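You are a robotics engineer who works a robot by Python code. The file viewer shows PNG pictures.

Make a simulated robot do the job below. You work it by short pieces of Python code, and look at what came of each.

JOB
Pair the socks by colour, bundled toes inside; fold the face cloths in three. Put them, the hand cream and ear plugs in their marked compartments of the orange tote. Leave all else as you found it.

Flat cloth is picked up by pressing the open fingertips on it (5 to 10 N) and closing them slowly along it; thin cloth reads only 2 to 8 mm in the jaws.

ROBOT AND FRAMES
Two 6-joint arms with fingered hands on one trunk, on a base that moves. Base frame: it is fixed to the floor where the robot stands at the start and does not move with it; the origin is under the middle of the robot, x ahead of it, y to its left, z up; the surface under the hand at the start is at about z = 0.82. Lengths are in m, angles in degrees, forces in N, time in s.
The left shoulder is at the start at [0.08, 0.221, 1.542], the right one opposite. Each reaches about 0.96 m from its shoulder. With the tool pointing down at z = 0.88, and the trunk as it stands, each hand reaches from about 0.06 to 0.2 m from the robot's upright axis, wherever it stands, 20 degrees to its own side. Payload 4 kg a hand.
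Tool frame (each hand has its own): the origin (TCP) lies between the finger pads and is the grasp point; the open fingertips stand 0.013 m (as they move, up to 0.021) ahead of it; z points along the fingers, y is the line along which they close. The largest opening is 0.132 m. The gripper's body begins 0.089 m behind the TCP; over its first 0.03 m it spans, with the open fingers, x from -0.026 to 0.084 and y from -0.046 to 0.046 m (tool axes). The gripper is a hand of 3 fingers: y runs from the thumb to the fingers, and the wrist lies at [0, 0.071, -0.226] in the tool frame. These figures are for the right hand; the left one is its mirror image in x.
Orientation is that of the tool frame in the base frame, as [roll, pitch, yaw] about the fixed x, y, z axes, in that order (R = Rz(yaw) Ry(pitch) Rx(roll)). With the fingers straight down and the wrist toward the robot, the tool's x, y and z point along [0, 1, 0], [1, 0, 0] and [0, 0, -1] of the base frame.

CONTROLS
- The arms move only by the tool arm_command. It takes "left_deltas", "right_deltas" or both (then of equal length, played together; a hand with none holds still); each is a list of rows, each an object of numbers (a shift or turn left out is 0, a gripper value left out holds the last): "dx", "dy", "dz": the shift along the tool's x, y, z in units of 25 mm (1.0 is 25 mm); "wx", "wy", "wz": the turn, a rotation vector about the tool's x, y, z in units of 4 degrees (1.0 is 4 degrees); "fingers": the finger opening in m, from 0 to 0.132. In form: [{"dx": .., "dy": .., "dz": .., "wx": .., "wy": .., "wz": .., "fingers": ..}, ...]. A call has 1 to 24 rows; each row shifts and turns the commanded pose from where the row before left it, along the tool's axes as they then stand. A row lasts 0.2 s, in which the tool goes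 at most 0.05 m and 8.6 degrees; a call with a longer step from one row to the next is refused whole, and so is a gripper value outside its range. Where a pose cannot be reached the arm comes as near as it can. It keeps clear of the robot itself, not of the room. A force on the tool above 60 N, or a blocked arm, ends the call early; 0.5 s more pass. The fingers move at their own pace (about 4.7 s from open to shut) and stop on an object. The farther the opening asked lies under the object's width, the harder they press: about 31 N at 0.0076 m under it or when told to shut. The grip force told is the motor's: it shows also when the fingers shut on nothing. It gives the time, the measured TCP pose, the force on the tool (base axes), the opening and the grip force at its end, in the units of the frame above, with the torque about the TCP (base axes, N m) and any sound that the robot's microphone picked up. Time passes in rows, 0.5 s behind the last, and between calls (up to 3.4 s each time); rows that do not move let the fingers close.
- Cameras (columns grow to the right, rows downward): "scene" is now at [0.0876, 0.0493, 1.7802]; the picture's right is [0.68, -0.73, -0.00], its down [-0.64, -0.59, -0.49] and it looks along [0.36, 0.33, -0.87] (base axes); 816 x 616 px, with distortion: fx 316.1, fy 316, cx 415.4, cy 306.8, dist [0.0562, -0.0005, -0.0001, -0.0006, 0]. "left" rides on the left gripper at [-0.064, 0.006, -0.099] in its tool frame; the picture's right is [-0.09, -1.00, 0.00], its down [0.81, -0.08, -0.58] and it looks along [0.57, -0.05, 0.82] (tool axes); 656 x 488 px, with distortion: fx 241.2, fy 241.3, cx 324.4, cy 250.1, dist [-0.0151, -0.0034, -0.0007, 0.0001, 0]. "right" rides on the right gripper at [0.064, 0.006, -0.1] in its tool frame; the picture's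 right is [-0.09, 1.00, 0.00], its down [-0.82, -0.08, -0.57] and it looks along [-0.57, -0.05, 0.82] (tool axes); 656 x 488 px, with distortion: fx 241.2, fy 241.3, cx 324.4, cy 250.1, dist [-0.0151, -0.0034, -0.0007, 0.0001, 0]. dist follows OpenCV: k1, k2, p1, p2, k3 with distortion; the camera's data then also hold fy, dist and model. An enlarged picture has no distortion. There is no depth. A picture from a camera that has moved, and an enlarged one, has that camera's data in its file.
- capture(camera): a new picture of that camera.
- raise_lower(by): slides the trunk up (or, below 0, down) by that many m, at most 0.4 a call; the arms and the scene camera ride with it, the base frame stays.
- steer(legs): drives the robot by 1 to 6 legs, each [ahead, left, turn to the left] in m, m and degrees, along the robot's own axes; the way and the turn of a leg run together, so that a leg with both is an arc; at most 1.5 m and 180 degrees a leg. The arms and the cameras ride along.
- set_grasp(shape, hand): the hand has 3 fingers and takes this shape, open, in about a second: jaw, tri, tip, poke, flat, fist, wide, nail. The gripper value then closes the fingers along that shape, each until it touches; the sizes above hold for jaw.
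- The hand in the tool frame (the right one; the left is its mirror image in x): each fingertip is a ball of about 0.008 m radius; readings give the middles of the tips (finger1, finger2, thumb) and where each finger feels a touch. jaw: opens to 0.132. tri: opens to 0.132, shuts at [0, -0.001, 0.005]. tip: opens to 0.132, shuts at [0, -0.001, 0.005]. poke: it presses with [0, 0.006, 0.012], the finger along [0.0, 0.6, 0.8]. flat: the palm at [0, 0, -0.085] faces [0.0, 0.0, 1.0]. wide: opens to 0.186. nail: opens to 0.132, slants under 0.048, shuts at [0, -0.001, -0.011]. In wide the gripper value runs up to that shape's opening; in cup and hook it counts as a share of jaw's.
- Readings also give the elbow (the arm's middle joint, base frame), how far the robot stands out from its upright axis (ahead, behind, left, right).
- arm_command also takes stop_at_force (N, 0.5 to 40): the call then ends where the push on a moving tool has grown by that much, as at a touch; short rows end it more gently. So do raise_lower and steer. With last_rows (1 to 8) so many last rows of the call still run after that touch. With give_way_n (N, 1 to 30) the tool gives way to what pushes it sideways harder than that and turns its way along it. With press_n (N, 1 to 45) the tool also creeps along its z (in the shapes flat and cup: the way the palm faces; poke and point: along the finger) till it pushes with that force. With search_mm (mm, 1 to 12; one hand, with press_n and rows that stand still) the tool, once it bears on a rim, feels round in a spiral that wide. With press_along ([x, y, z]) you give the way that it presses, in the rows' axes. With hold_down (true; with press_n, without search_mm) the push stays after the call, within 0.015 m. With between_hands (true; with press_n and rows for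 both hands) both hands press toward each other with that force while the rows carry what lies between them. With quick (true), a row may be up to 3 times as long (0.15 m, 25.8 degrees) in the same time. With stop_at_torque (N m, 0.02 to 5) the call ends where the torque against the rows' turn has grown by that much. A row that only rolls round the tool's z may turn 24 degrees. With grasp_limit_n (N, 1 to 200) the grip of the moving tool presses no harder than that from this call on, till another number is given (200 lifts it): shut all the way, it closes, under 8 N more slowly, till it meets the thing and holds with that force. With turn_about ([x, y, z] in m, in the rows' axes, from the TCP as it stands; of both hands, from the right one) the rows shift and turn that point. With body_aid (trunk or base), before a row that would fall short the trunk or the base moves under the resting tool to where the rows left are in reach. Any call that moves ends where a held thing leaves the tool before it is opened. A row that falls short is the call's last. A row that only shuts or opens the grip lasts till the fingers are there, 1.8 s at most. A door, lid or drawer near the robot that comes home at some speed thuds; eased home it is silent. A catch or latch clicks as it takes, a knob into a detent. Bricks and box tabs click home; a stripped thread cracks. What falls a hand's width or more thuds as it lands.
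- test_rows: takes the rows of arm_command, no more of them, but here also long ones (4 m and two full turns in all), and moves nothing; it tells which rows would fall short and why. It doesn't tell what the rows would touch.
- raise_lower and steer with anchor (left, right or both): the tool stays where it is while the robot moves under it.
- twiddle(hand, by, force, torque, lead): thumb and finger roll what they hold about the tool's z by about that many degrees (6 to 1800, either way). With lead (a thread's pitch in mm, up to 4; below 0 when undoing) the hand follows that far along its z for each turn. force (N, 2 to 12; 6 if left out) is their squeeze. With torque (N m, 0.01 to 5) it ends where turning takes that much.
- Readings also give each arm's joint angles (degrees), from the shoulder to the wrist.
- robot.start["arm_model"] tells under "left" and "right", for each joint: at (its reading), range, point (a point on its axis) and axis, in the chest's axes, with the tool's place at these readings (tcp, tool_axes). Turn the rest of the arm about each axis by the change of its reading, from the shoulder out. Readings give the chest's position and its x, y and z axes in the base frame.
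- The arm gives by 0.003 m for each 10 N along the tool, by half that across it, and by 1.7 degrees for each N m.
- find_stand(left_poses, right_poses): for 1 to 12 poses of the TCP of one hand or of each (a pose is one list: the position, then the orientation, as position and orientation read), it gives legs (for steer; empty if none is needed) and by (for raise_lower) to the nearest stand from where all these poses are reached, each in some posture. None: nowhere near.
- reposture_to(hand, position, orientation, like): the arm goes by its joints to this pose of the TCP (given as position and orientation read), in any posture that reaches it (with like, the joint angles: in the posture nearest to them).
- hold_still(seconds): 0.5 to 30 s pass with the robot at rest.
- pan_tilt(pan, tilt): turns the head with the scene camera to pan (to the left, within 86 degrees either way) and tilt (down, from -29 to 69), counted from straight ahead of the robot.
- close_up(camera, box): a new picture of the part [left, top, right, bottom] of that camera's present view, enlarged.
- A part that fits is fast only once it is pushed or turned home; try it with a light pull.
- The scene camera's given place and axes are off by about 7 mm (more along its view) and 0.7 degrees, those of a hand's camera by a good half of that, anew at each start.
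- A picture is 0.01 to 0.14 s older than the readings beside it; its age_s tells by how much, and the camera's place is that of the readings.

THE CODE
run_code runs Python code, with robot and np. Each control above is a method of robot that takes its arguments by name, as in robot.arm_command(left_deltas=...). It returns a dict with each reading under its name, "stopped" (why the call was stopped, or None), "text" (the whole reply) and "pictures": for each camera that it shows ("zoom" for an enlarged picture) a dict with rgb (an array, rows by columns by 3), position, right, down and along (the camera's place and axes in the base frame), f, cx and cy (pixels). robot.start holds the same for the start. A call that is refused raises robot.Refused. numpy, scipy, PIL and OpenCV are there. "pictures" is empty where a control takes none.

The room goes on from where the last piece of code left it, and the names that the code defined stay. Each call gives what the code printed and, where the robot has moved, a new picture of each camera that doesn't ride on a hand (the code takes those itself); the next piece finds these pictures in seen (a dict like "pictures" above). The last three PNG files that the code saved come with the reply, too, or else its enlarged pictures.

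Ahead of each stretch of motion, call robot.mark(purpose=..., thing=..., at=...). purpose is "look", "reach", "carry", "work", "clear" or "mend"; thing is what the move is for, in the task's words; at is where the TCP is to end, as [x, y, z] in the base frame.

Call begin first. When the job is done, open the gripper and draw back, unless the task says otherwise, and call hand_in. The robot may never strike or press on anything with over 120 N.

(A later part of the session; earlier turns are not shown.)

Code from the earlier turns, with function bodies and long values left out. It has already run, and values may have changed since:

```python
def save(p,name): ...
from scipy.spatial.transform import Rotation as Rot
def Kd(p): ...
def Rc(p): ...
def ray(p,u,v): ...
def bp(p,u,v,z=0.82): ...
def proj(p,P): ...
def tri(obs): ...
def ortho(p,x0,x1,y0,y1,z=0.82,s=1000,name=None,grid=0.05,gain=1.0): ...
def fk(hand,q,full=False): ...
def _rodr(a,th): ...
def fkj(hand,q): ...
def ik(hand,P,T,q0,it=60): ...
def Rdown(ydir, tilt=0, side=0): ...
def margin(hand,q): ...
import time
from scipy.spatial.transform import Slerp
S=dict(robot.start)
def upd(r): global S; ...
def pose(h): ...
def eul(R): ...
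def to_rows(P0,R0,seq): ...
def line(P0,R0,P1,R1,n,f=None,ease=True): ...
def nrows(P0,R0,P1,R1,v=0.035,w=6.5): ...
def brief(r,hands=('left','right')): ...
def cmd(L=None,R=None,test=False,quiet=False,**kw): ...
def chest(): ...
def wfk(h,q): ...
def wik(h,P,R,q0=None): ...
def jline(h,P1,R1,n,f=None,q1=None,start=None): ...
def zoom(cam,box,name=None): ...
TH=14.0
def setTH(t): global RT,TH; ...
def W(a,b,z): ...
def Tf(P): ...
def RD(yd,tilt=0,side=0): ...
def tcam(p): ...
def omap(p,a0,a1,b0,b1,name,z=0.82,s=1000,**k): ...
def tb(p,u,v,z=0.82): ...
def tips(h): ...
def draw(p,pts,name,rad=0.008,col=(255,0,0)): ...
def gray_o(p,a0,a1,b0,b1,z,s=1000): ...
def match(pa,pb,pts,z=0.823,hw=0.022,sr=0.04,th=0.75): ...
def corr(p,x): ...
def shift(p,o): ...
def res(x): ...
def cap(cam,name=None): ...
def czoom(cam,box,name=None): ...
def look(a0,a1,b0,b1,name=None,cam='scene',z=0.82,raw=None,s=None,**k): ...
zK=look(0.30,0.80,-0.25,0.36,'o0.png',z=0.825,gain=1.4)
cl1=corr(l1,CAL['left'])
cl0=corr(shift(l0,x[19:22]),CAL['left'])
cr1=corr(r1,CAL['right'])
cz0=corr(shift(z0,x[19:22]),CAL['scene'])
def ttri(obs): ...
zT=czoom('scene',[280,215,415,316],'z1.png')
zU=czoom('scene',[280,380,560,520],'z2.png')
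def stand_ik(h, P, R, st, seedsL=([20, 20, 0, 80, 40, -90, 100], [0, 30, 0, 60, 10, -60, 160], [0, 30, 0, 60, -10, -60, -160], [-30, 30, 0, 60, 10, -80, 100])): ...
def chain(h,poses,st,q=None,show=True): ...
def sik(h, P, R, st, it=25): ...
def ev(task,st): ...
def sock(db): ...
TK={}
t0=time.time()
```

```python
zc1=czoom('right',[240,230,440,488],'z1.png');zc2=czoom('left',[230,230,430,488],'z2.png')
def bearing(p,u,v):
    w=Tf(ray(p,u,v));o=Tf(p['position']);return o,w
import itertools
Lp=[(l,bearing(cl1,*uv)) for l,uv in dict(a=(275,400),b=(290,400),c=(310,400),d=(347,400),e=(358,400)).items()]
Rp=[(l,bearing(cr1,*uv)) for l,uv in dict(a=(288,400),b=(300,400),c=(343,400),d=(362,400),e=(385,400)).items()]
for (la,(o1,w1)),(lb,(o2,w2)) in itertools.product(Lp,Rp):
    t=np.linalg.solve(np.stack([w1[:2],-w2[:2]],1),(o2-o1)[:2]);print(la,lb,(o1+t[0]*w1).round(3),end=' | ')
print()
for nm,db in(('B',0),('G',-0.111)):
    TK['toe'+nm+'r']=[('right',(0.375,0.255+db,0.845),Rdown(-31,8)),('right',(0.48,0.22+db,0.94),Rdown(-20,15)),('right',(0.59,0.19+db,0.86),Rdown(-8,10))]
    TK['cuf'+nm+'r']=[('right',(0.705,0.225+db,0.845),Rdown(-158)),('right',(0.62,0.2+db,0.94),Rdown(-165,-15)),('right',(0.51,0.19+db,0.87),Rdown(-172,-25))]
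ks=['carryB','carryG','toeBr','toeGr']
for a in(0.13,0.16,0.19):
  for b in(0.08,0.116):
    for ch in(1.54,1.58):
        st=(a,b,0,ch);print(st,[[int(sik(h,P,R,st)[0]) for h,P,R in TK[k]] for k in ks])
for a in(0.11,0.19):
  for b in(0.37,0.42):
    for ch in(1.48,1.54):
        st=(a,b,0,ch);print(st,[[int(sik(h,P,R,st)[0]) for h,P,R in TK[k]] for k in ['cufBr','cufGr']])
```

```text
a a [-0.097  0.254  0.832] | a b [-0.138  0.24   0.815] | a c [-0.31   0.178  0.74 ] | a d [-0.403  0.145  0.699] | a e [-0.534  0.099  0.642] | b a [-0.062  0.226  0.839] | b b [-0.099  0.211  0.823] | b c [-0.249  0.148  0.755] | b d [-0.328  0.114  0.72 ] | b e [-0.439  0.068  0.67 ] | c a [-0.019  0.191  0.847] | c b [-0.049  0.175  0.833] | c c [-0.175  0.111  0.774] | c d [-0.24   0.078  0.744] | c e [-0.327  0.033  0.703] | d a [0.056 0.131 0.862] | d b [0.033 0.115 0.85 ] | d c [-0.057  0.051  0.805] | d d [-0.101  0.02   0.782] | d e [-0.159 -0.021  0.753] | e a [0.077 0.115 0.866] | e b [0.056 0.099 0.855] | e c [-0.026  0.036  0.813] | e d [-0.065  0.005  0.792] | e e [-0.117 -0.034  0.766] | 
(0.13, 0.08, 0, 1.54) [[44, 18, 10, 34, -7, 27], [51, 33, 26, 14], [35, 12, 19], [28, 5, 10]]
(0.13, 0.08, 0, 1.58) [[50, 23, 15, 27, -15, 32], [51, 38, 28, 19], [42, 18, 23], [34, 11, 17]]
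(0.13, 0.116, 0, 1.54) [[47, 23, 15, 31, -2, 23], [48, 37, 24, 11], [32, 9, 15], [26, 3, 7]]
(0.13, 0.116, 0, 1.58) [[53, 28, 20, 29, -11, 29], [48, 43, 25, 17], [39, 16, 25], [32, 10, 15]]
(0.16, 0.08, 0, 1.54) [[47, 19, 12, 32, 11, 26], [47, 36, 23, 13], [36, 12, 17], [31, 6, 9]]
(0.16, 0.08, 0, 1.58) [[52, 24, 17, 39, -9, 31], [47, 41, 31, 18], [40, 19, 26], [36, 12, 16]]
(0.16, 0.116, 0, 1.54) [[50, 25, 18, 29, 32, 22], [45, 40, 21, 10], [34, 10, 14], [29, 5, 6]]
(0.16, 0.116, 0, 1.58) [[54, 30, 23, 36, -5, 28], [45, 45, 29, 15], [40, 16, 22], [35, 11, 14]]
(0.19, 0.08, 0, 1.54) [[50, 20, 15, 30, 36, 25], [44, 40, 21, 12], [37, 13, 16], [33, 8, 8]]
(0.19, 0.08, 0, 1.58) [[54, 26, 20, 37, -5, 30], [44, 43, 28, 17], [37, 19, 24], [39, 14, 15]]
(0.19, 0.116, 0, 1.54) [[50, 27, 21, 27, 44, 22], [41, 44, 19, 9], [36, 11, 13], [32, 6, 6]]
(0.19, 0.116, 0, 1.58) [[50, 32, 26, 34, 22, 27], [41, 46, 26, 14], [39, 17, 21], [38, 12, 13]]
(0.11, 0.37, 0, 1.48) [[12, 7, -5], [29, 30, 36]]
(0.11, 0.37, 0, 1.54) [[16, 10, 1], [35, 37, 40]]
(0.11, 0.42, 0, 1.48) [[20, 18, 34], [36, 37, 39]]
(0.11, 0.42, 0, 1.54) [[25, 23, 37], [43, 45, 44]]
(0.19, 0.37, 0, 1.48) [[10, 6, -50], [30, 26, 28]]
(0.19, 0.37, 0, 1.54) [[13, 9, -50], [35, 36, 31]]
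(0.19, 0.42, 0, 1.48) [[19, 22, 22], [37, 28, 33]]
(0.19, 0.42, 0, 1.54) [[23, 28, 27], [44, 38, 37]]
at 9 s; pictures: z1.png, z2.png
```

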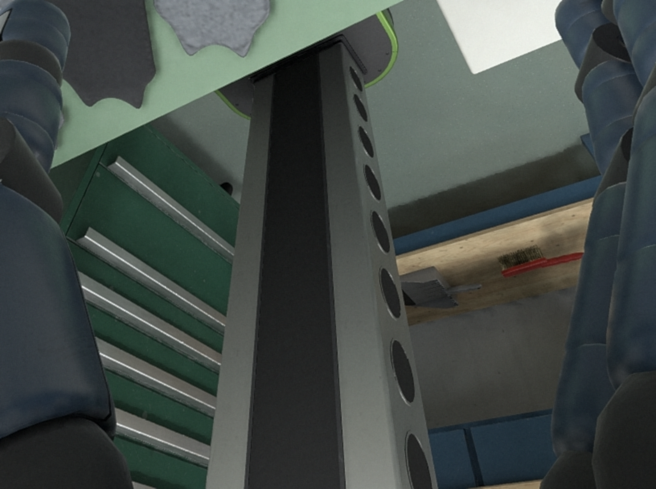

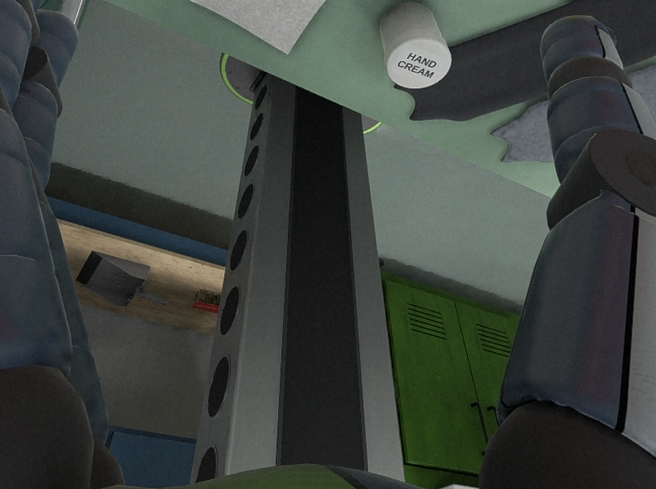

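```python
def tpose(h):
    P,R=pose(h);return Tf(P),RT.T@R
def ydir_of(h):
    R=tpose(h)[1];return np.degrees(np.arctan2(R[1,1],R[0,1]))
def stand():
    x,y,hd=S['robot x, y, heading'];p=Tf([x,y,0]);return (round(p[0],4),round(p[1],4),round(hd-TH,2),S['chest position'][2])
def st_(hands=('left','right')):
    for h in hands:
        P,R=tpose(h);print(h,'T',P.round(4),'yd',round(ydir_of(h),1),'z',R[:,2].round(2),'F',np.round(Tf(S[h+'_wrist_force']),1),'w',S[h+'_width'],'g',S[h+'_grasp_force'],'q',S[h+'_joint angles'])
def drive(a,b,hd=0.0,**k):
    s=stand();d=_rodr([0,0,1],np.radians(s[2]+ (hd-s[2])/2)).T@np.array([a-s[0],b-s[1],0])
    r=upd(robot.steer(legs=[[float(d[0]),float(d[1]),float(hd-s[2])]],**k));print('drive',r['stopped'],stand());return r
def mark(purpose,thing,T): robot.mark(purpose=purpose,thing=thing,at=[float(v) for v in W(*T)])
def run(L=None,R=None,check=True,**kw):
    if L and R:
        n=max(len(L),len(R));L=L+[L[-1]]*(n-len(L));R=R+[R[-1]]*(n-len(R))
    if check:
        a={}
        if L:a['left_deltas']=to_rows(*pose('left'),L[:24])
        if R:a['right_deltas']=to_rows(*pose('right'),R[:24])
        t=robot.test_rows(**a)['text']
        if 'every row is in reach' not in t: print(t);raise RuntimeError('short')
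    r=cmd(L,R,quiet=True,**kw)
    extra=[l for l in r['text'].split('\n') if not any(l.startswith(k) for k in('left_position','left_orient','left_wrist_force:','left_torque','left_width','left_grasp','left_shape','left_fingertips','left_joint','left_elbow','right_position','right_orient','right_wrist_force:','right_torque','right_width','right_grasp','right_shape','right_fingertips','right_joint','right_elbow','trunk travel','robot x','stands out','chest','head pan'))]
    print(' | '.join(extra));st_([h for h,x in(('left',L),('right',R)) if x]);return r
mark('reach','black sock',(0.415,0.013,0.865))
drive(0.16,0.116)
L=jline('left',W(0.415,0.013,0.868),RD(62),19,f=0.05);Rr=jline('right',W(0.678,-0.010,0.868),RD(-70),19,f=0.05)
print(np.round([Tf(p) for p,_,_ in L],3)[::2]);print(np.round([Tf(p) for p,_,_ in Rr],3)[::2])
```

```text
drive None (np.float64(0.1653), np.float64(0.1189), 0.5, 1.5415)
[[0.664 0.443 1.016]
 [0.67  0.394 1.003]
 [0.669 0.331 0.986]
 [0.656 0.262 0.968]
 [0.628 0.193 0.948]
 [0.588 0.131 0.927]
 [0.54  0.082 0.908]
 [0.491 0.046 0.892]
 [0.448 0.025 0.878]
 [0.415 0.013 0.868]]
[[ 0.631 -0.195  1.015]
 [ 0.641 -0.183  1.002]
 [ 0.653 -0.166  0.985]
 [ 0.664 -0.145  0.966]
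 [ 0.673 -0.12   0.946]
 [ 0.68  -0.094  0.926]
 [ 0.682 -0.068  0.907]
 [ 0.682 -0.044  0.891]
 [ 0.681 -0.024  0.877]
 [ 0.678 -0.01   0.868]]
at 11 s; pictures: scene
```

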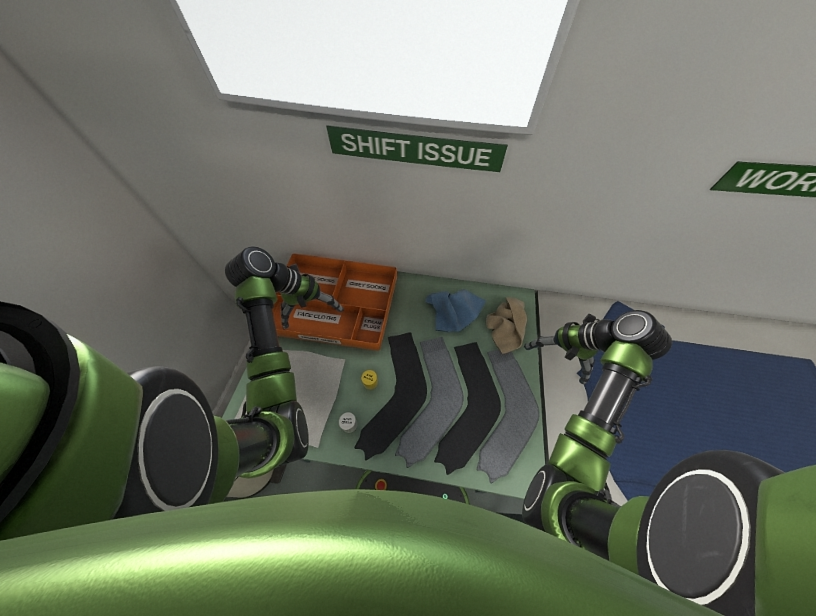

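```python
zK2=look(0.30,0.80,-0.25,0.36,'o0.png',z=0.825,gain=1.4)
for m in match(zK,zK2,[(0.345,0.259),(0.345,0.035),(0.744,0.197),(0.744,-0.025),(0.714,0.047),(0.367,0.07),(0.32,-0.224)],z=0.825): print(m[:3])
```

```text
((0.345, 0.259), 0.99, (np.float64(0.001), np.float64(0.0)))
((0.345, 0.035), 0.99, (np.float64(0.001), np.float64(0.0)))
((0.744, 0.197), 0.99, (np.float64(0.002), np.float64(0.0)))
((0.744, -0.025), 0.99, (np.float64(0.001), np.float64(-0.001)))
((0.714, 0.047), 0.99, (np.float64(0.001), np.float64(-0.001)))
((0.367, 0.07), 0.99, (np.float64(0.001), np.float64(0.0)))
at 11 s; pictures: o0.png
```

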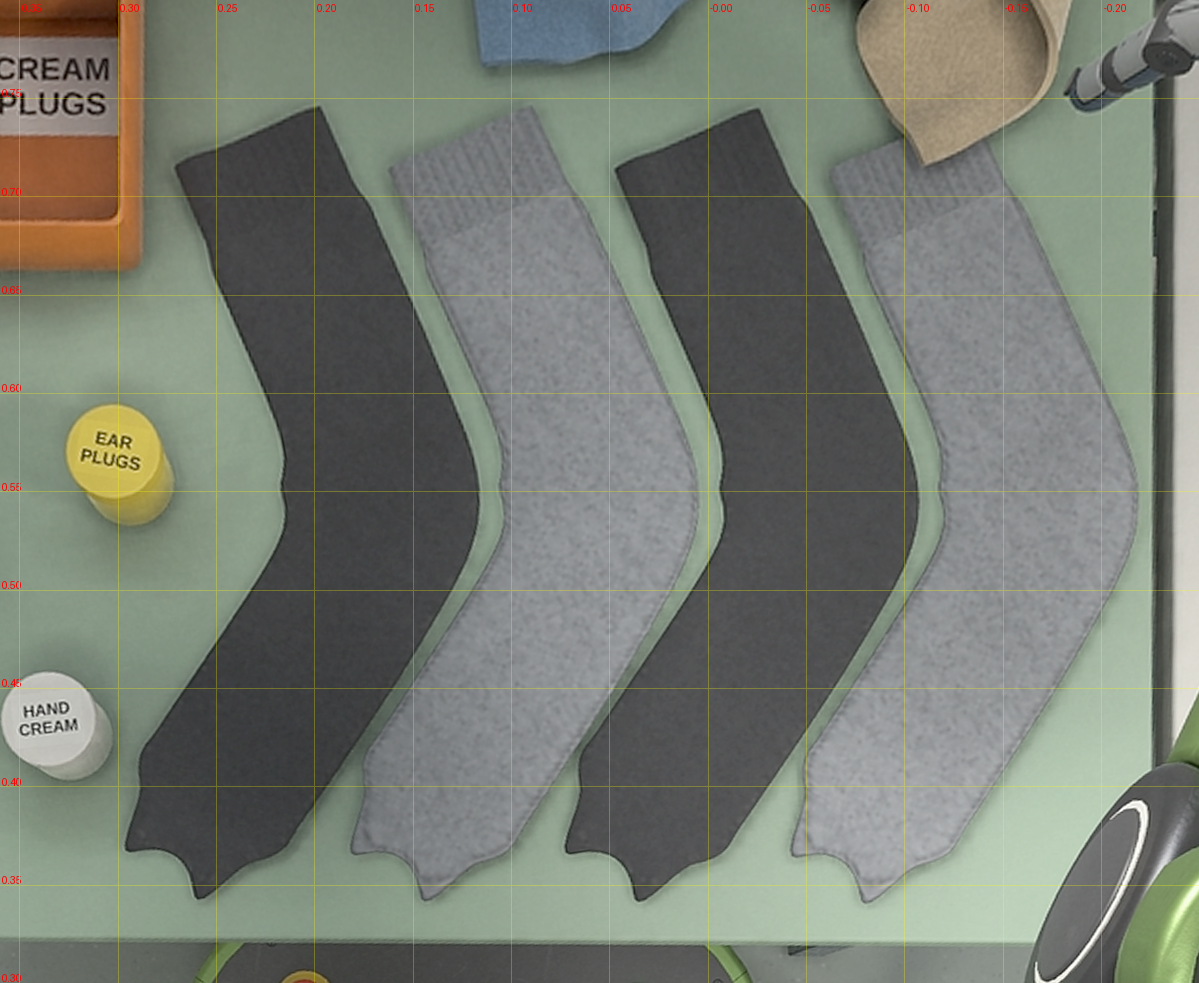

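```python
def goto(h,T,R,n,f=None): return line(*pose(h),W(*T),R,n,f)
L=goto('left',(0.416,0.013,0.862),RD(62),17,0.05);Rr=goto('right',(0.679,-0.010,0.862),RD(-70),17,0.05)
r=run(L,Rr)
print(S['left_fingertips'],S['right_fingertips'])
cap('left','l.png');cap('right','r.png')
```

```text
t: 15.6 | left joints allow a turn about the tool's z of: [80.0, -50.0] | right joints allow a turn about the tool's z of: [90.0, -250.0]
left T [0.4148 0.0132 0.862 ] yd 62.1 z [-0. -0. -1.] F [-0.2  0.8 -0.4] w 0.0499 g 0.0 q [-52.7, -6.2, 0.0, 89.6, 38.7, -69.5, 104.6]
right T [ 0.6784 -0.0098  0.8633] yd -70.0 z [-0. -0. -1.] F [-0.2 -1.4  1. ] w 0.0499 g 0.1 q [-2.9, 13.8, 0.0, 66.3, 38.0, -92.8, 71.0]
[[-0.0124, 0.0334, 0.0047], [0.0121, 0.0324, 0.0053], [0.0003, -0.0341, 0.0036]] [[0.0118, 0.0331, 0.0048], [-0.0119, 0.0328, 0.0052], [0.0002, -0.0337, 0.0038]]
at 16 s; pictures: scene, l.png, r.png
```

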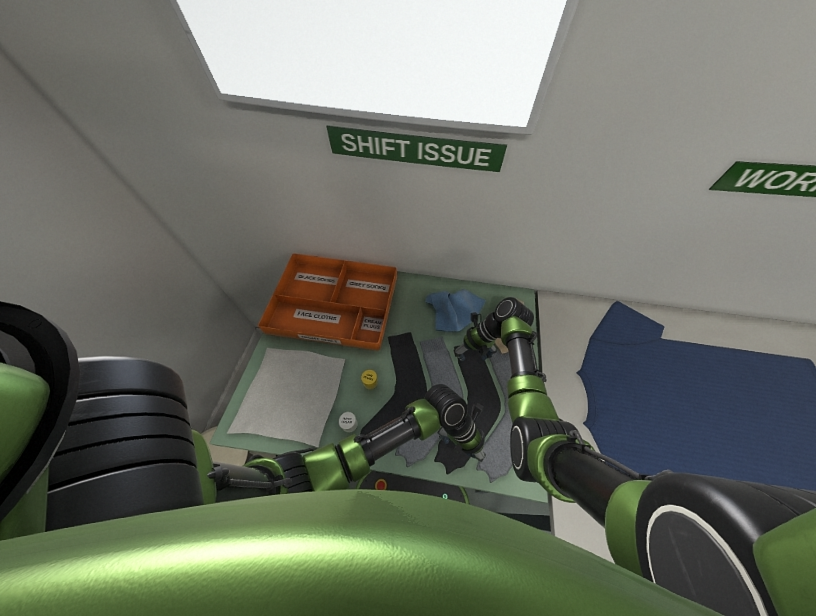

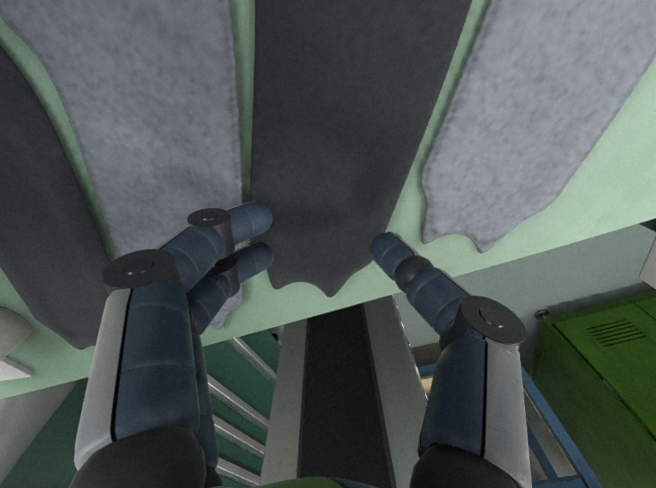

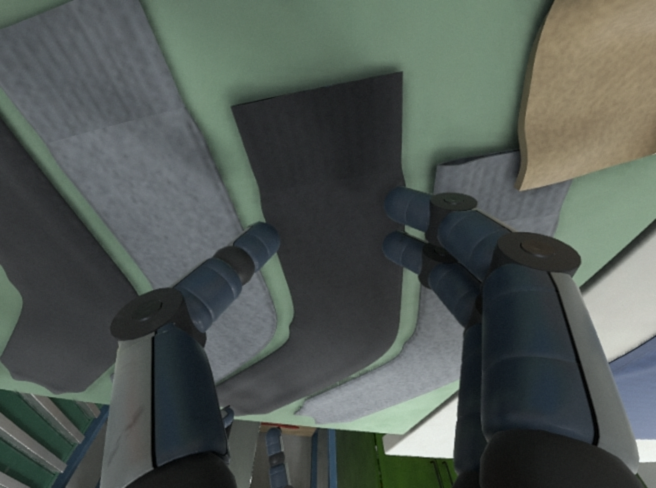

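```python
def still(h,n,f=None):
    P,R=pose(h);return [(P,R,f)]*n
def down(h,dz,n,f=None):
    P,R=pose(h);return line(P,R,P-np.array([0,0,dz]),R,n,f,ease=False)
def hold(seq,n,f=None): return seq+[(seq[-1][0],seq[-1][1],f)]*n
L=hold(down('left',0.016,2),5);Rr=hold(down('right',0.017,2),5)
r=run(L,Rr,press_n=7)
print(S['left_fingertips'],S['right_fingertips'])
print(r['text'])
```

```text
t: 17.2 | left_mean force: [-0.19, 0.82, 3.59] | right_mean force: [0.14, -0.56, 2.43] | left joints allow a turn about the tool's z of: [100.0, -50.0] | right joints allow a turn about the tool's z of: [90.0, -250.0]
left T [0.4146 0.0127 0.8351] yd 62.1 z [ 0.01  0.   -1.  ] F [0.4 1.  9.7] w 0.0506 g 0.0 q [-52.8, -4.9, 0.0, 83.6, 39.6, -65.7, 101.6]
right T [ 0.6785 -0.0096  0.8356] yd -70.0 z [ 0.   -0.01 -1.  ] F [-1.3 -0.9  8.7] w 0.0502 g 0.0 q [-2.9, 15.8, 0.0, 58.5, 37.7, -88.0, 67.5]
[[-0.0124, 0.0334, 0.0047], [0.0121, 0.0324, 0.0053], [0.0003, -0.0341, 0.0036]] [[0.0118, 0.0331, 0.0048], [-0.0119, 0.0328, 0.0052], [0.0002, -0.0337, 0.0038]]
t: 17.2
left_position: [0.3992, 0.1126, 0.8351]
left_orientation: [179.7, 0.2, 166.1]
left_wrist_force: [0.1, 1.1, 9.7]
left_mean force: [-0.19, 0.82, 3.59]
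left_torque: [0.21, -0.18, 0.11]
left_width: 0.0506
left_grasp_force: 0.0
left_shape: jaw
left_fingertips: [[-0.0124, 0.0334, 0.0047], [0.0121, 0.0324, 0.0053], [0.0003, -0.0341, 0.0036]]
left_joint angles: [-52.8, -4.9, 0.0, 83.6, 39.6, -65.7, 101.6]
left_elbow: [0.157, 0.383, 1.165]
right_position: [0.6607, 0.1548, 0.8356]
right_orientation: [179.7, 0.1, 34.0]
right_wrist_force: [-1.0, -1.2, 8.7]
right_mean force: [0.14, -0.56, 2.43]
right_torque: [-0.13, -0.05, -0.01]
right_width: 0.0502
right_grasp_force: 0.0
right_shape: jaw
right_fingertips: [[0.0118, 0.0331, 0.0048], [-0.0119, 0.0328, 0.0052], [0.0002, -0.0337, 0.0038]]
right_joint angles: [-2.9, 15.8, 0.0, 58.5, 37.7, -88.0, 67.5]
right_elbow: [0.395, 0.001, 1.1909]
left joints allow a turn about the tool's z of: [100.0, -50.0]
right joints allow a turn about the tool's z of: [90.0, -250.0]
trunk travel left (down, up): [-0.794, 0.046]
robot x, y, heading: [0.1315, 0.1554, 14.5]
stands out: [0.6, 0.29, 0.32, 0.3]
chest position: [0.1311, 0.1534, 1.5419]
chest axes: [[0.9677, 0.252, -0.0005], [-0.252, 0.9677, 0.0], [0.0004, 0.0002, 1.0]]
head pan, tilt: [8.0, 58.1]
at 17 s; pictures: scene
```

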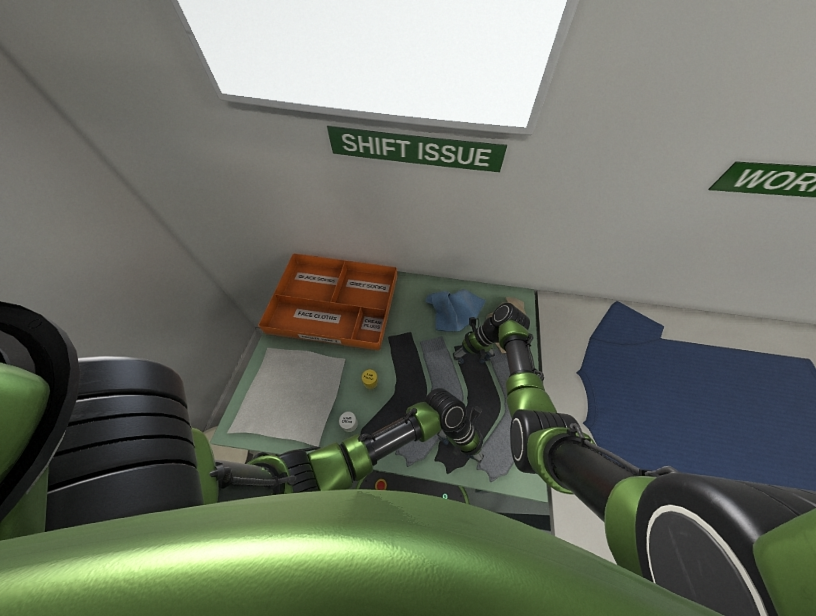

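```python
def closing(h,w0,R=None,step=0.005,wend=0.0,tail=3,shift=(0,0,0)):
    P,R0=pose(h);R=R0 if R is None else R
    ws=list(np.arange(w0-step,0.011,-step))
    sh=W(*shift)
    out=[(P,R,None)]+[(P+sh*(i+1)/len(ws),R,float(w)) for i,w in enumerate(ws)]
    return out+[(P+sh,R,wend)]*tail
r=run(closing('left',0.05,RD(62,1.2)),closing('right',0.05,RD(-70,1.0)),press_n=7)
cap('left','l.png');cap('right','r.png')
```

```text
t: 23.1 | left_mean force: [-0.12, 0.86, 6.78] | right_mean force: [-0.02, -0.5, 6.43] | left joints allow a turn about the tool's z of: [100.0, -50.0] | right joints allow a turn about the tool's z of: [90.0, -250.0]
left T [0.4148 0.0125 0.832 ] yd 62.1 z [ 0.01  0.01 -1.  ] F [0.6 1.6 8.7] w 0.0122 g 30.7 q [-53.1, -4.6, 0.0, 83.0, 39.2, -65.5, 101.9]
right T [ 0.6787 -0.0096  0.8326] yd -70.1 z [ 0.01 -0.01 -1.  ] F [-1.1 -0.2  7.1] w 0.0106 g 30.9 q [-3.0, 15.6, 0.0, 58.4, 37.7, -87.3, 67.2]
at 24 s; pictures: scene, l.png, r.png
```

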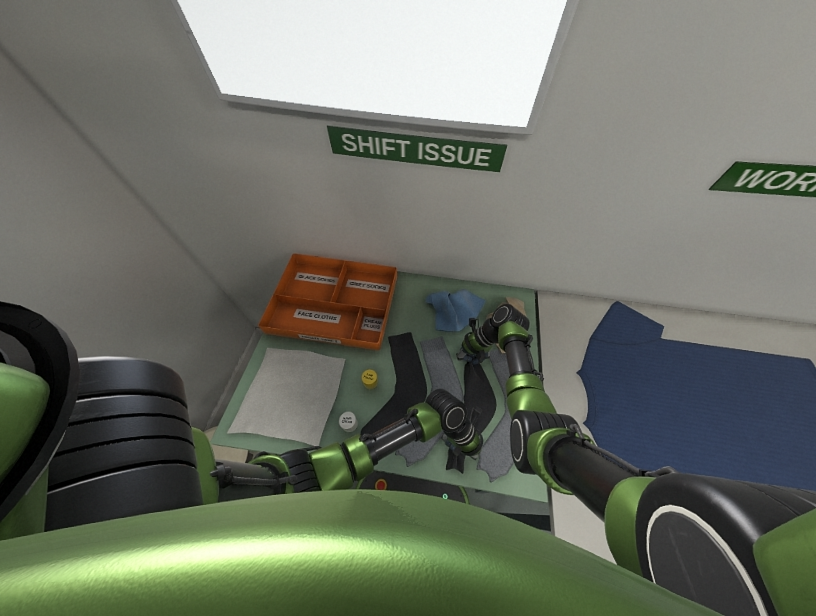

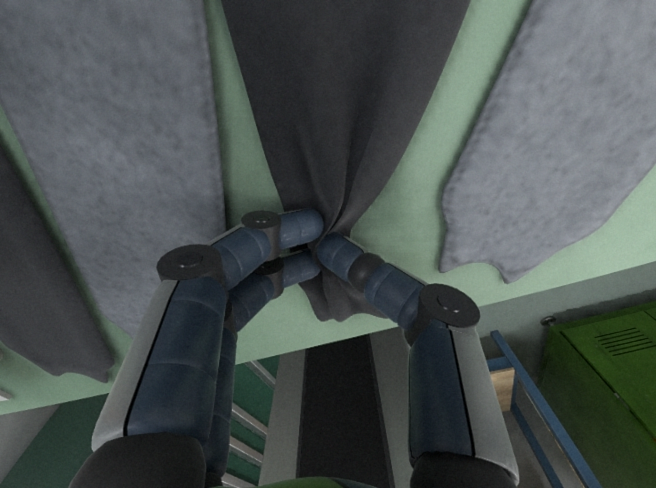

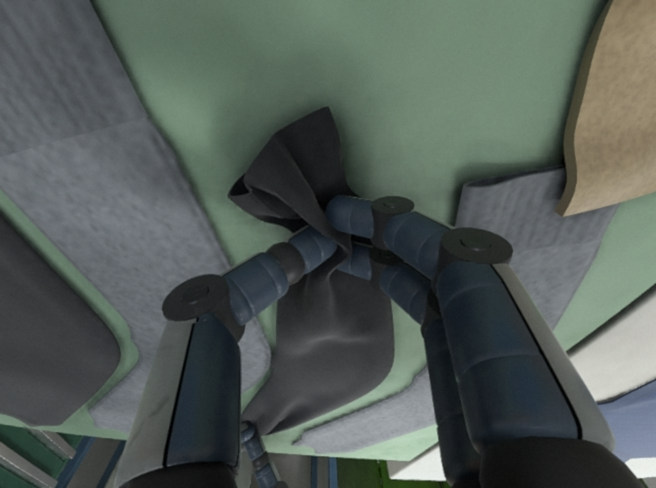

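```python
from scipy.interpolate import CubicSpline,PchipInterpolator
def spl(h,pts,n,Rs=None,f=None,ease=0.4):
    # smooth path from the present pose through table-frame points
    P0,R0=pose(h);P=np.array([P0]+[W(*p) for p in pts])
    s=np.r_[0,np.cumsum(np.maximum(np.linalg.norm(np.diff(P,axis=0),axis=1),1e-3))];s/=s[-1]
    cs=PchipInterpolator(s,P) if len(P)>2 else (lambda t:P[0]+(P[1]-P[0])*t)
    if Rs is None: Rs=[R0]*len(pts)
    if not isinstance(Rs,list):
        sl0=Slerp([0,1],Rot.from_matrix([R0,Rs]));Rs=[sl0(t).as_matrix() for t in s[1:]]
    sl=Slerp(s,Rot.from_matrix([R0]+Rs));out=[]
    for i in range(1,n+1):
        t=i/n;t=min(1.0,(1-ease)*t+ease*(3*t*t-2*t**3))
        out.append((np.array(cs(t)),sl(t).as_matrix(),f))
    return out
mark('carry','black sock',(0.416,0.237,0.842))
def both(dl,n,gl,gr,**k):
    L=spl('left',[(gl[0]+d[0],gl[1]+d[1],d[2]) for d in dl],n);Rr=spl('right',[(gr[0]+d[0],gr[1]+d[1],d[2]) for d in dl],n)
    return run(L,Rr,**k)
gl=(0.415,0.0125);gr=(0.679,-0.0096)
r=both([(0,-0.005,0.875),(0,0.01,0.93),(0,0.08,0.955),(0,0.17,0.94)],14,gl,gr)
cap('left','l.png');cap('right','r.png');look(0.30,0.80,-0.1,0.36,raw='z1.png')
```

```text
t: 28.4 | left joints allow a turn about the tool's z of: [30.0, -70.0] | right joints allow a turn about the tool's z of: [70.0, -60.0]
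left T [0.4155 0.1825 0.9389] yd 61.7 z [ 0.01  0.02 -1.  ] F [ 0.5  0.1 -0.2] w 0.011 g 31.0 q [-26.3, -23.9, 0.0, 117.3, 39.0, -94.4, 90.1]
right T [0.6781 0.1604 0.9373] yd -70.1 z [ 0.01 -0.01 -1.  ] F [ 0.  -0.7  0.1] w 0.0102 g 30.8 q [-23.0, 18.0, 0.0, 72.9, 39.3, -88.2, 93.3]
at 28 s; pictures: scene, l.png, r.png, z1.png
```

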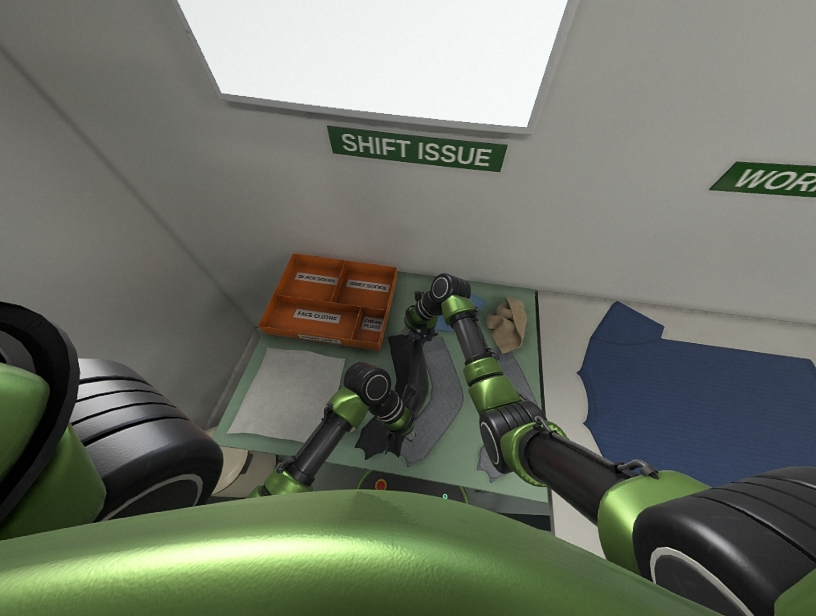

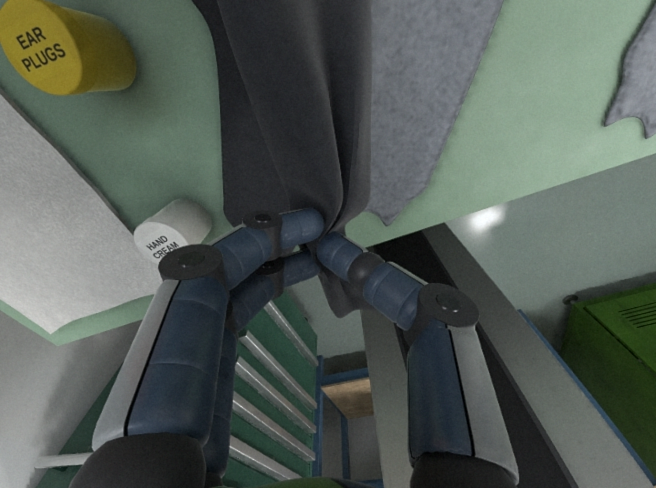

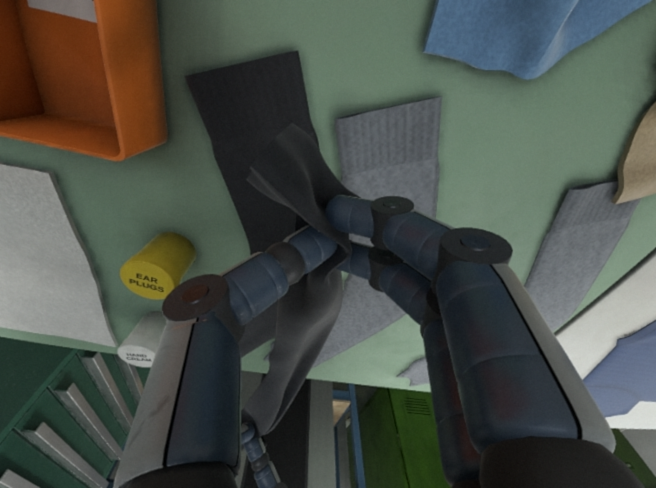

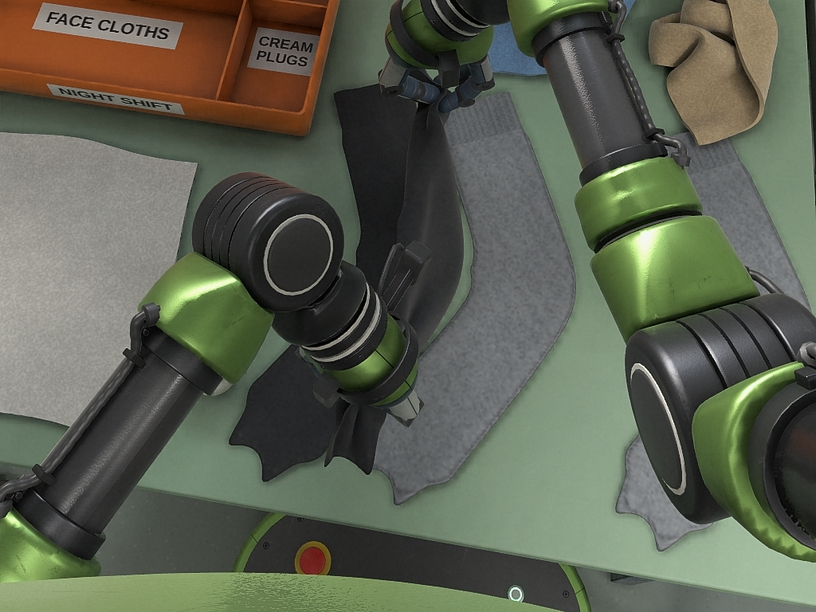

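```python
r=both([(0,0.168,0.905),(0,0.182,0.875),(0,0.206,0.853),(0,0.224,0.841)],10,gl,gr)
mark('clear','black sock',(0.416,0.237,0.841))
r=run(still('left',2,0.055),still('right',2,0.055))
cap('left','l.png');cap('right','r.png');look(0.30,0.80,-0.1,0.36,raw='z1.png')
```

```text
t: 30.8 | left joints allow a turn about the tool's z of: [60.0, -70.0] | right joints allow a turn about the tool's z of: [70.0, -10.0]
left T [0.4147 0.2364 0.8407] yd 61.7 z [ 0.01  0.01 -1.  ] F [ 0.   0.2 -0.4] w 0.011 g 31.2 q [-12.9, -23.7, 0.0, 100.5, 37.2, -89.5, 69.3]
right T [0.6785 0.2141 0.8404] yd -70.1 z [ 0.01 -0.01 -1.  ] F [-0.3 -0.7  0.6] w 0.0102 g 31.2 q [-28.5, 29.5, 0.0, 37.9, 42.9, -66.9, 81.8]
t: 32.1 | left_mean force: [-0.14, 0.07, -0.25] | right_mean force: [-0.04, -0.57, 0.42] | left joints allow a turn about the tool's z of: [60.0, -70.0] | right joints allow a turn about the tool's z of: [70.0, -10.0]
left T [0.4147 0.2364 0.8407] yd 61.7 z [ 0.01  0.02 -1.  ] F [-0.2  0.  -0.2] w 0.0554 g 0.1 q [-12.9, -23.7, 0.0, 100.6, 37.1, -89.5, 69.4]
right T [0.6786 0.2143 0.8405] yd -70.1 z [ 0.01 -0.01 -1.  ] F [-0.  -0.5  0.3] w 0.0557 g 0.0 q [-28.4, 29.5, 0.0, 38.0, 42.9, -66.9, 81.7]
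at 32 s; pictures: scene, l.png, r.png, z1.png
```

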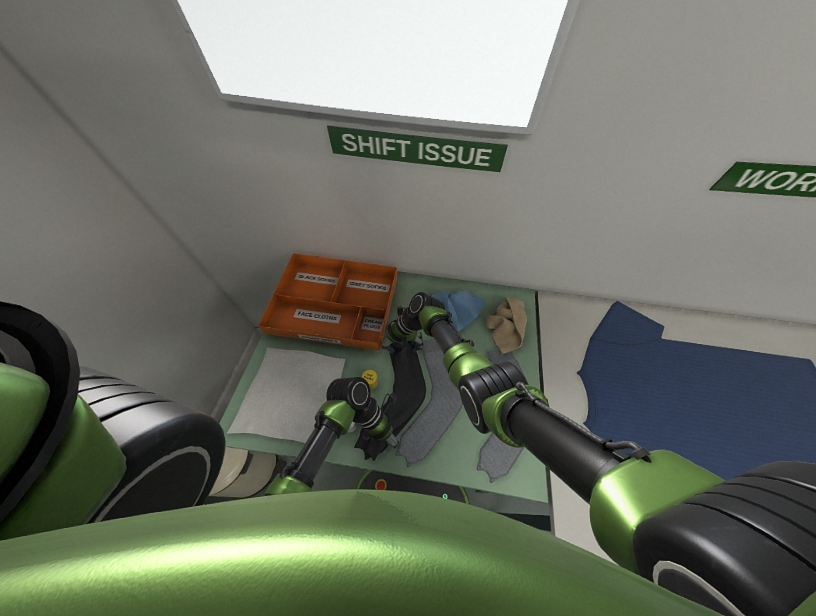

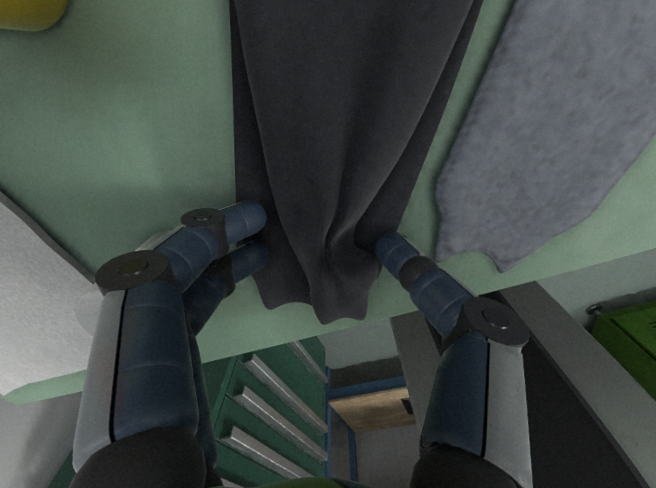

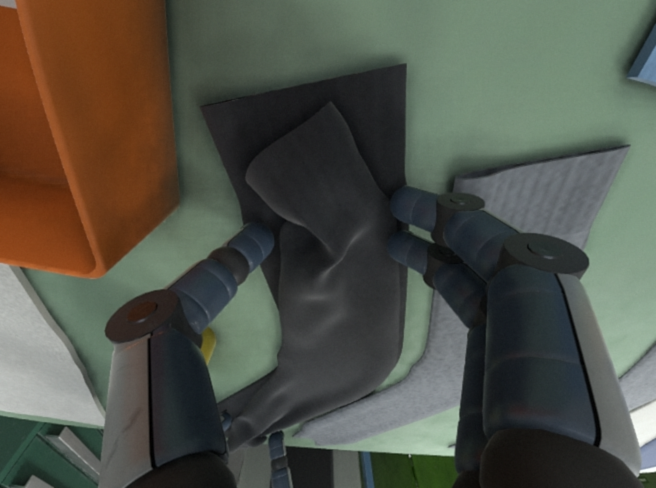

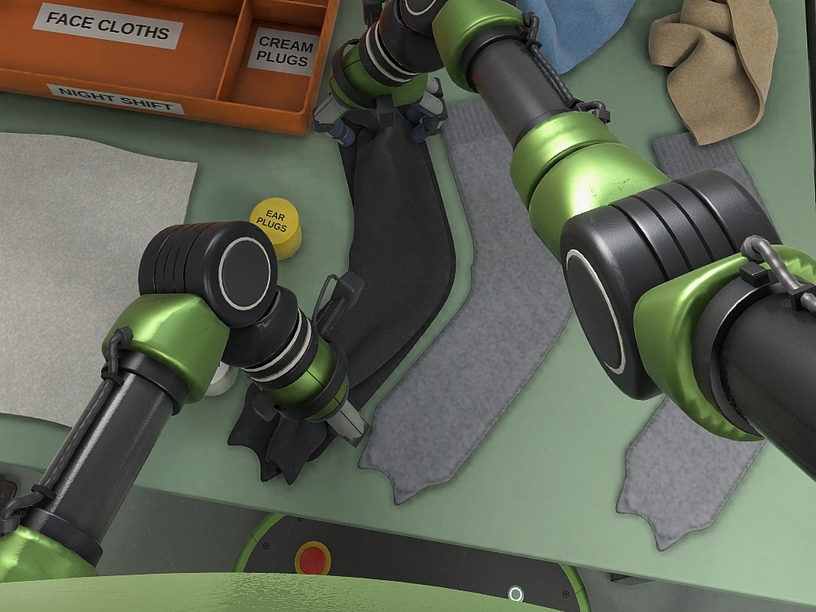

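```python
mark('reach','grey sock',(0.416,-0.099,0.85))
L=spl('left',[(0.415,0.232,0.875),(0.415,0.19,0.90),(0.416,-0.04,0.895),(0.416,-0.099,0.853)],15,Rs=RD(62,1.2));Rr=spl('right',[(0.678,0.21,0.875),(0.676,0.17,0.90),(0.67,-0.065,0.895),(0.668,-0.124,0.853)],15,Rs=RD(-70,1.0))
L=[(p,R,0.042 if i>4 else None) for i,(p,R,_) in enumerate(L)];Rr=[(p,R,0.042 if i>4 else None) for i,(p,R,_) in enumerate(Rr)]
r=run(L,Rr)
cap('left','l.png');cap('right','r.png');zK3=look(0.30,0.80,-0.2,0.42,'o0.png',z=0.825,gain=1.5)
```

```text
t: 36.7 | left joints allow a turn about the tool's z of: [30.0, -40.0] | right joints allow a turn about the tool's z of: [90.0, -100.0]
left T [ 0.4172 -0.1001  0.8525] yd 62.1 z [ 0.01  0.02 -1.  ] F [ 0.1 -0.  -0.2] w 0.0426 g 0.0 q [-62.2, 10.0, 0.0, 69.7, 36.4, -61.3, 111.1]
right T [ 0.6699 -0.1243  0.853 ] yd -70.1 z [ 0.01 -0.02 -1.  ] F [ 0.5 -0.5  0.4] w 0.0421 g 0.1 q [11.2, 13.5, 0.0, 65.1, 33.3, -99.0, 58.7]
at 37 s; pictures: scene, l.png, r.png, o0.png
```

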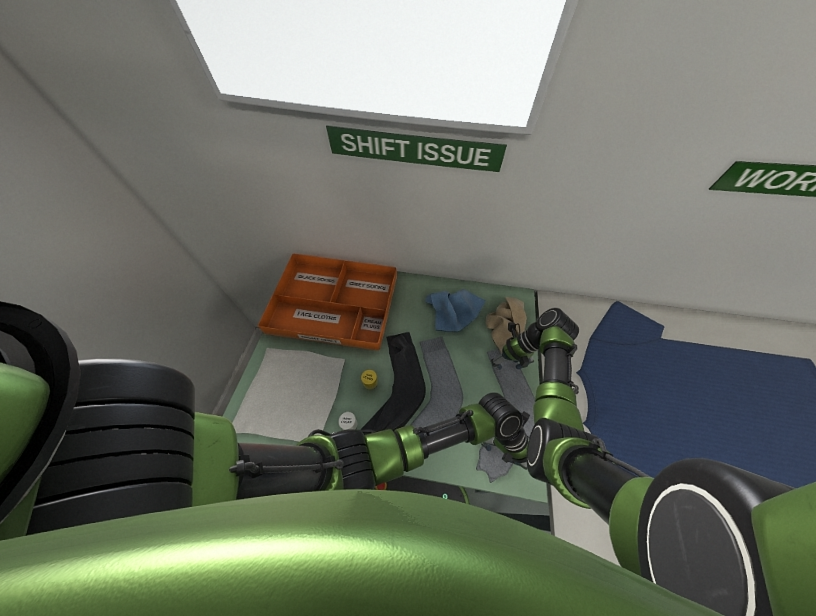

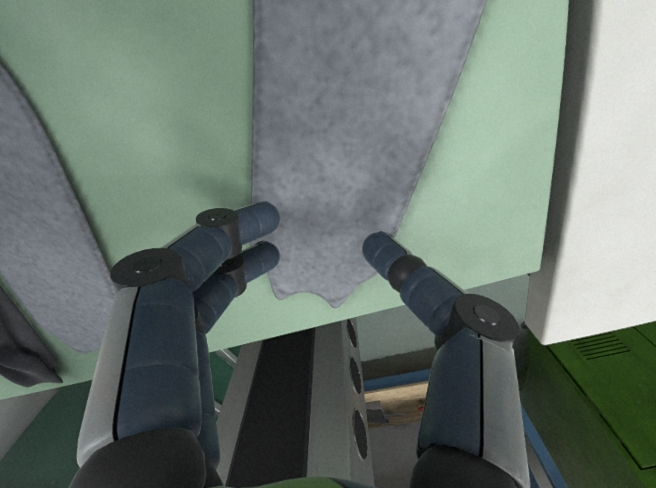

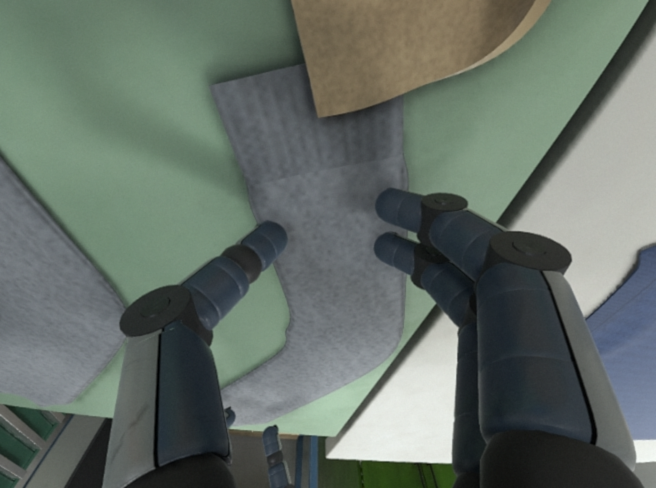

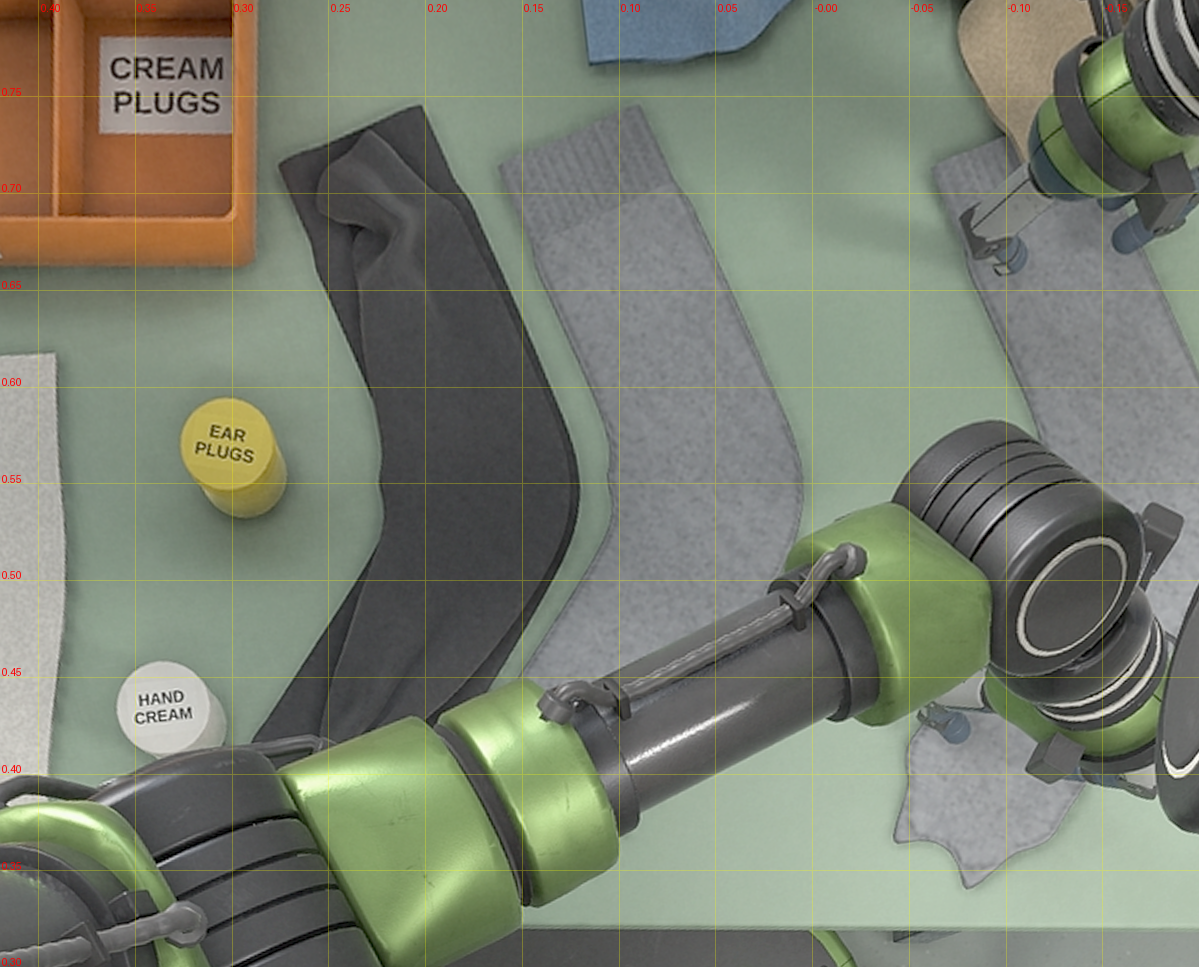

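```python
def pinch(hs,w0,zc=0.838,press=7,shift=(0,0,0),nst=3,**k):
    seq={}
    for h in hs:
        P,R=pose(h);dz=P[2]-zc
        s=hold(down(h,dz,max(1,int(np.ceil(dz/0.009)))),nst)
        ws=list(np.arange(w0-0.005,0.011,-0.005));sh=W(*shift);P1=s[-1][0]
        s+=[(P1+sh*(i+1)/len(ws),R,float(w)) for i,w in enumerate(ws)]+[(P1+sh,R,0.0)]*2
        seq[h]=s
    if len(hs)==2:
        d=len(seq['left'])-len(seq['right'])
        h='right' if d>0 else 'left'
        seq[h]=[(pose(h)[0],pose(h)[1],None)]*abs(d)+seq[h]
    return run(seq.get('left'),seq.get('right'),press_n=press,**k)
r=pinch(['left','right'],0.042,zc=0.841,nst=4)
cap('left','l.png');cap('right','r.png')
```

```text
t: 43.2 | left_mean force: [0.01, 0.8, 7.11] | right_mean force: [-0.01, -0.41, 6.22] | left joints allow a turn about the tool's z of: [50.0, -40.0] | right joints allow a turn about the tool's z of: [100.0, -120.0]
left T [ 0.4174 -0.1007  0.8346] yd 62.1 z [ 0.01  0.02 -1.  ] F [0.5 0.1 4.8] w 0.0 g 31.4 q [-62.2, 11.1, 0.0, 65.0, 37.7, -58.3, 108.5]
right T [ 0.67   -0.1241  0.8333] yd -70.0 z [ 0.01 -0.02 -1.  ] F [-1.  -0.4  5.7] w 0.0083 g 30.1 q [11.2, 14.9, 0.0, 59.6, 33.0, -95.6, 56.5]
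at 43 s; pictures: scene, l.png, r.png
```

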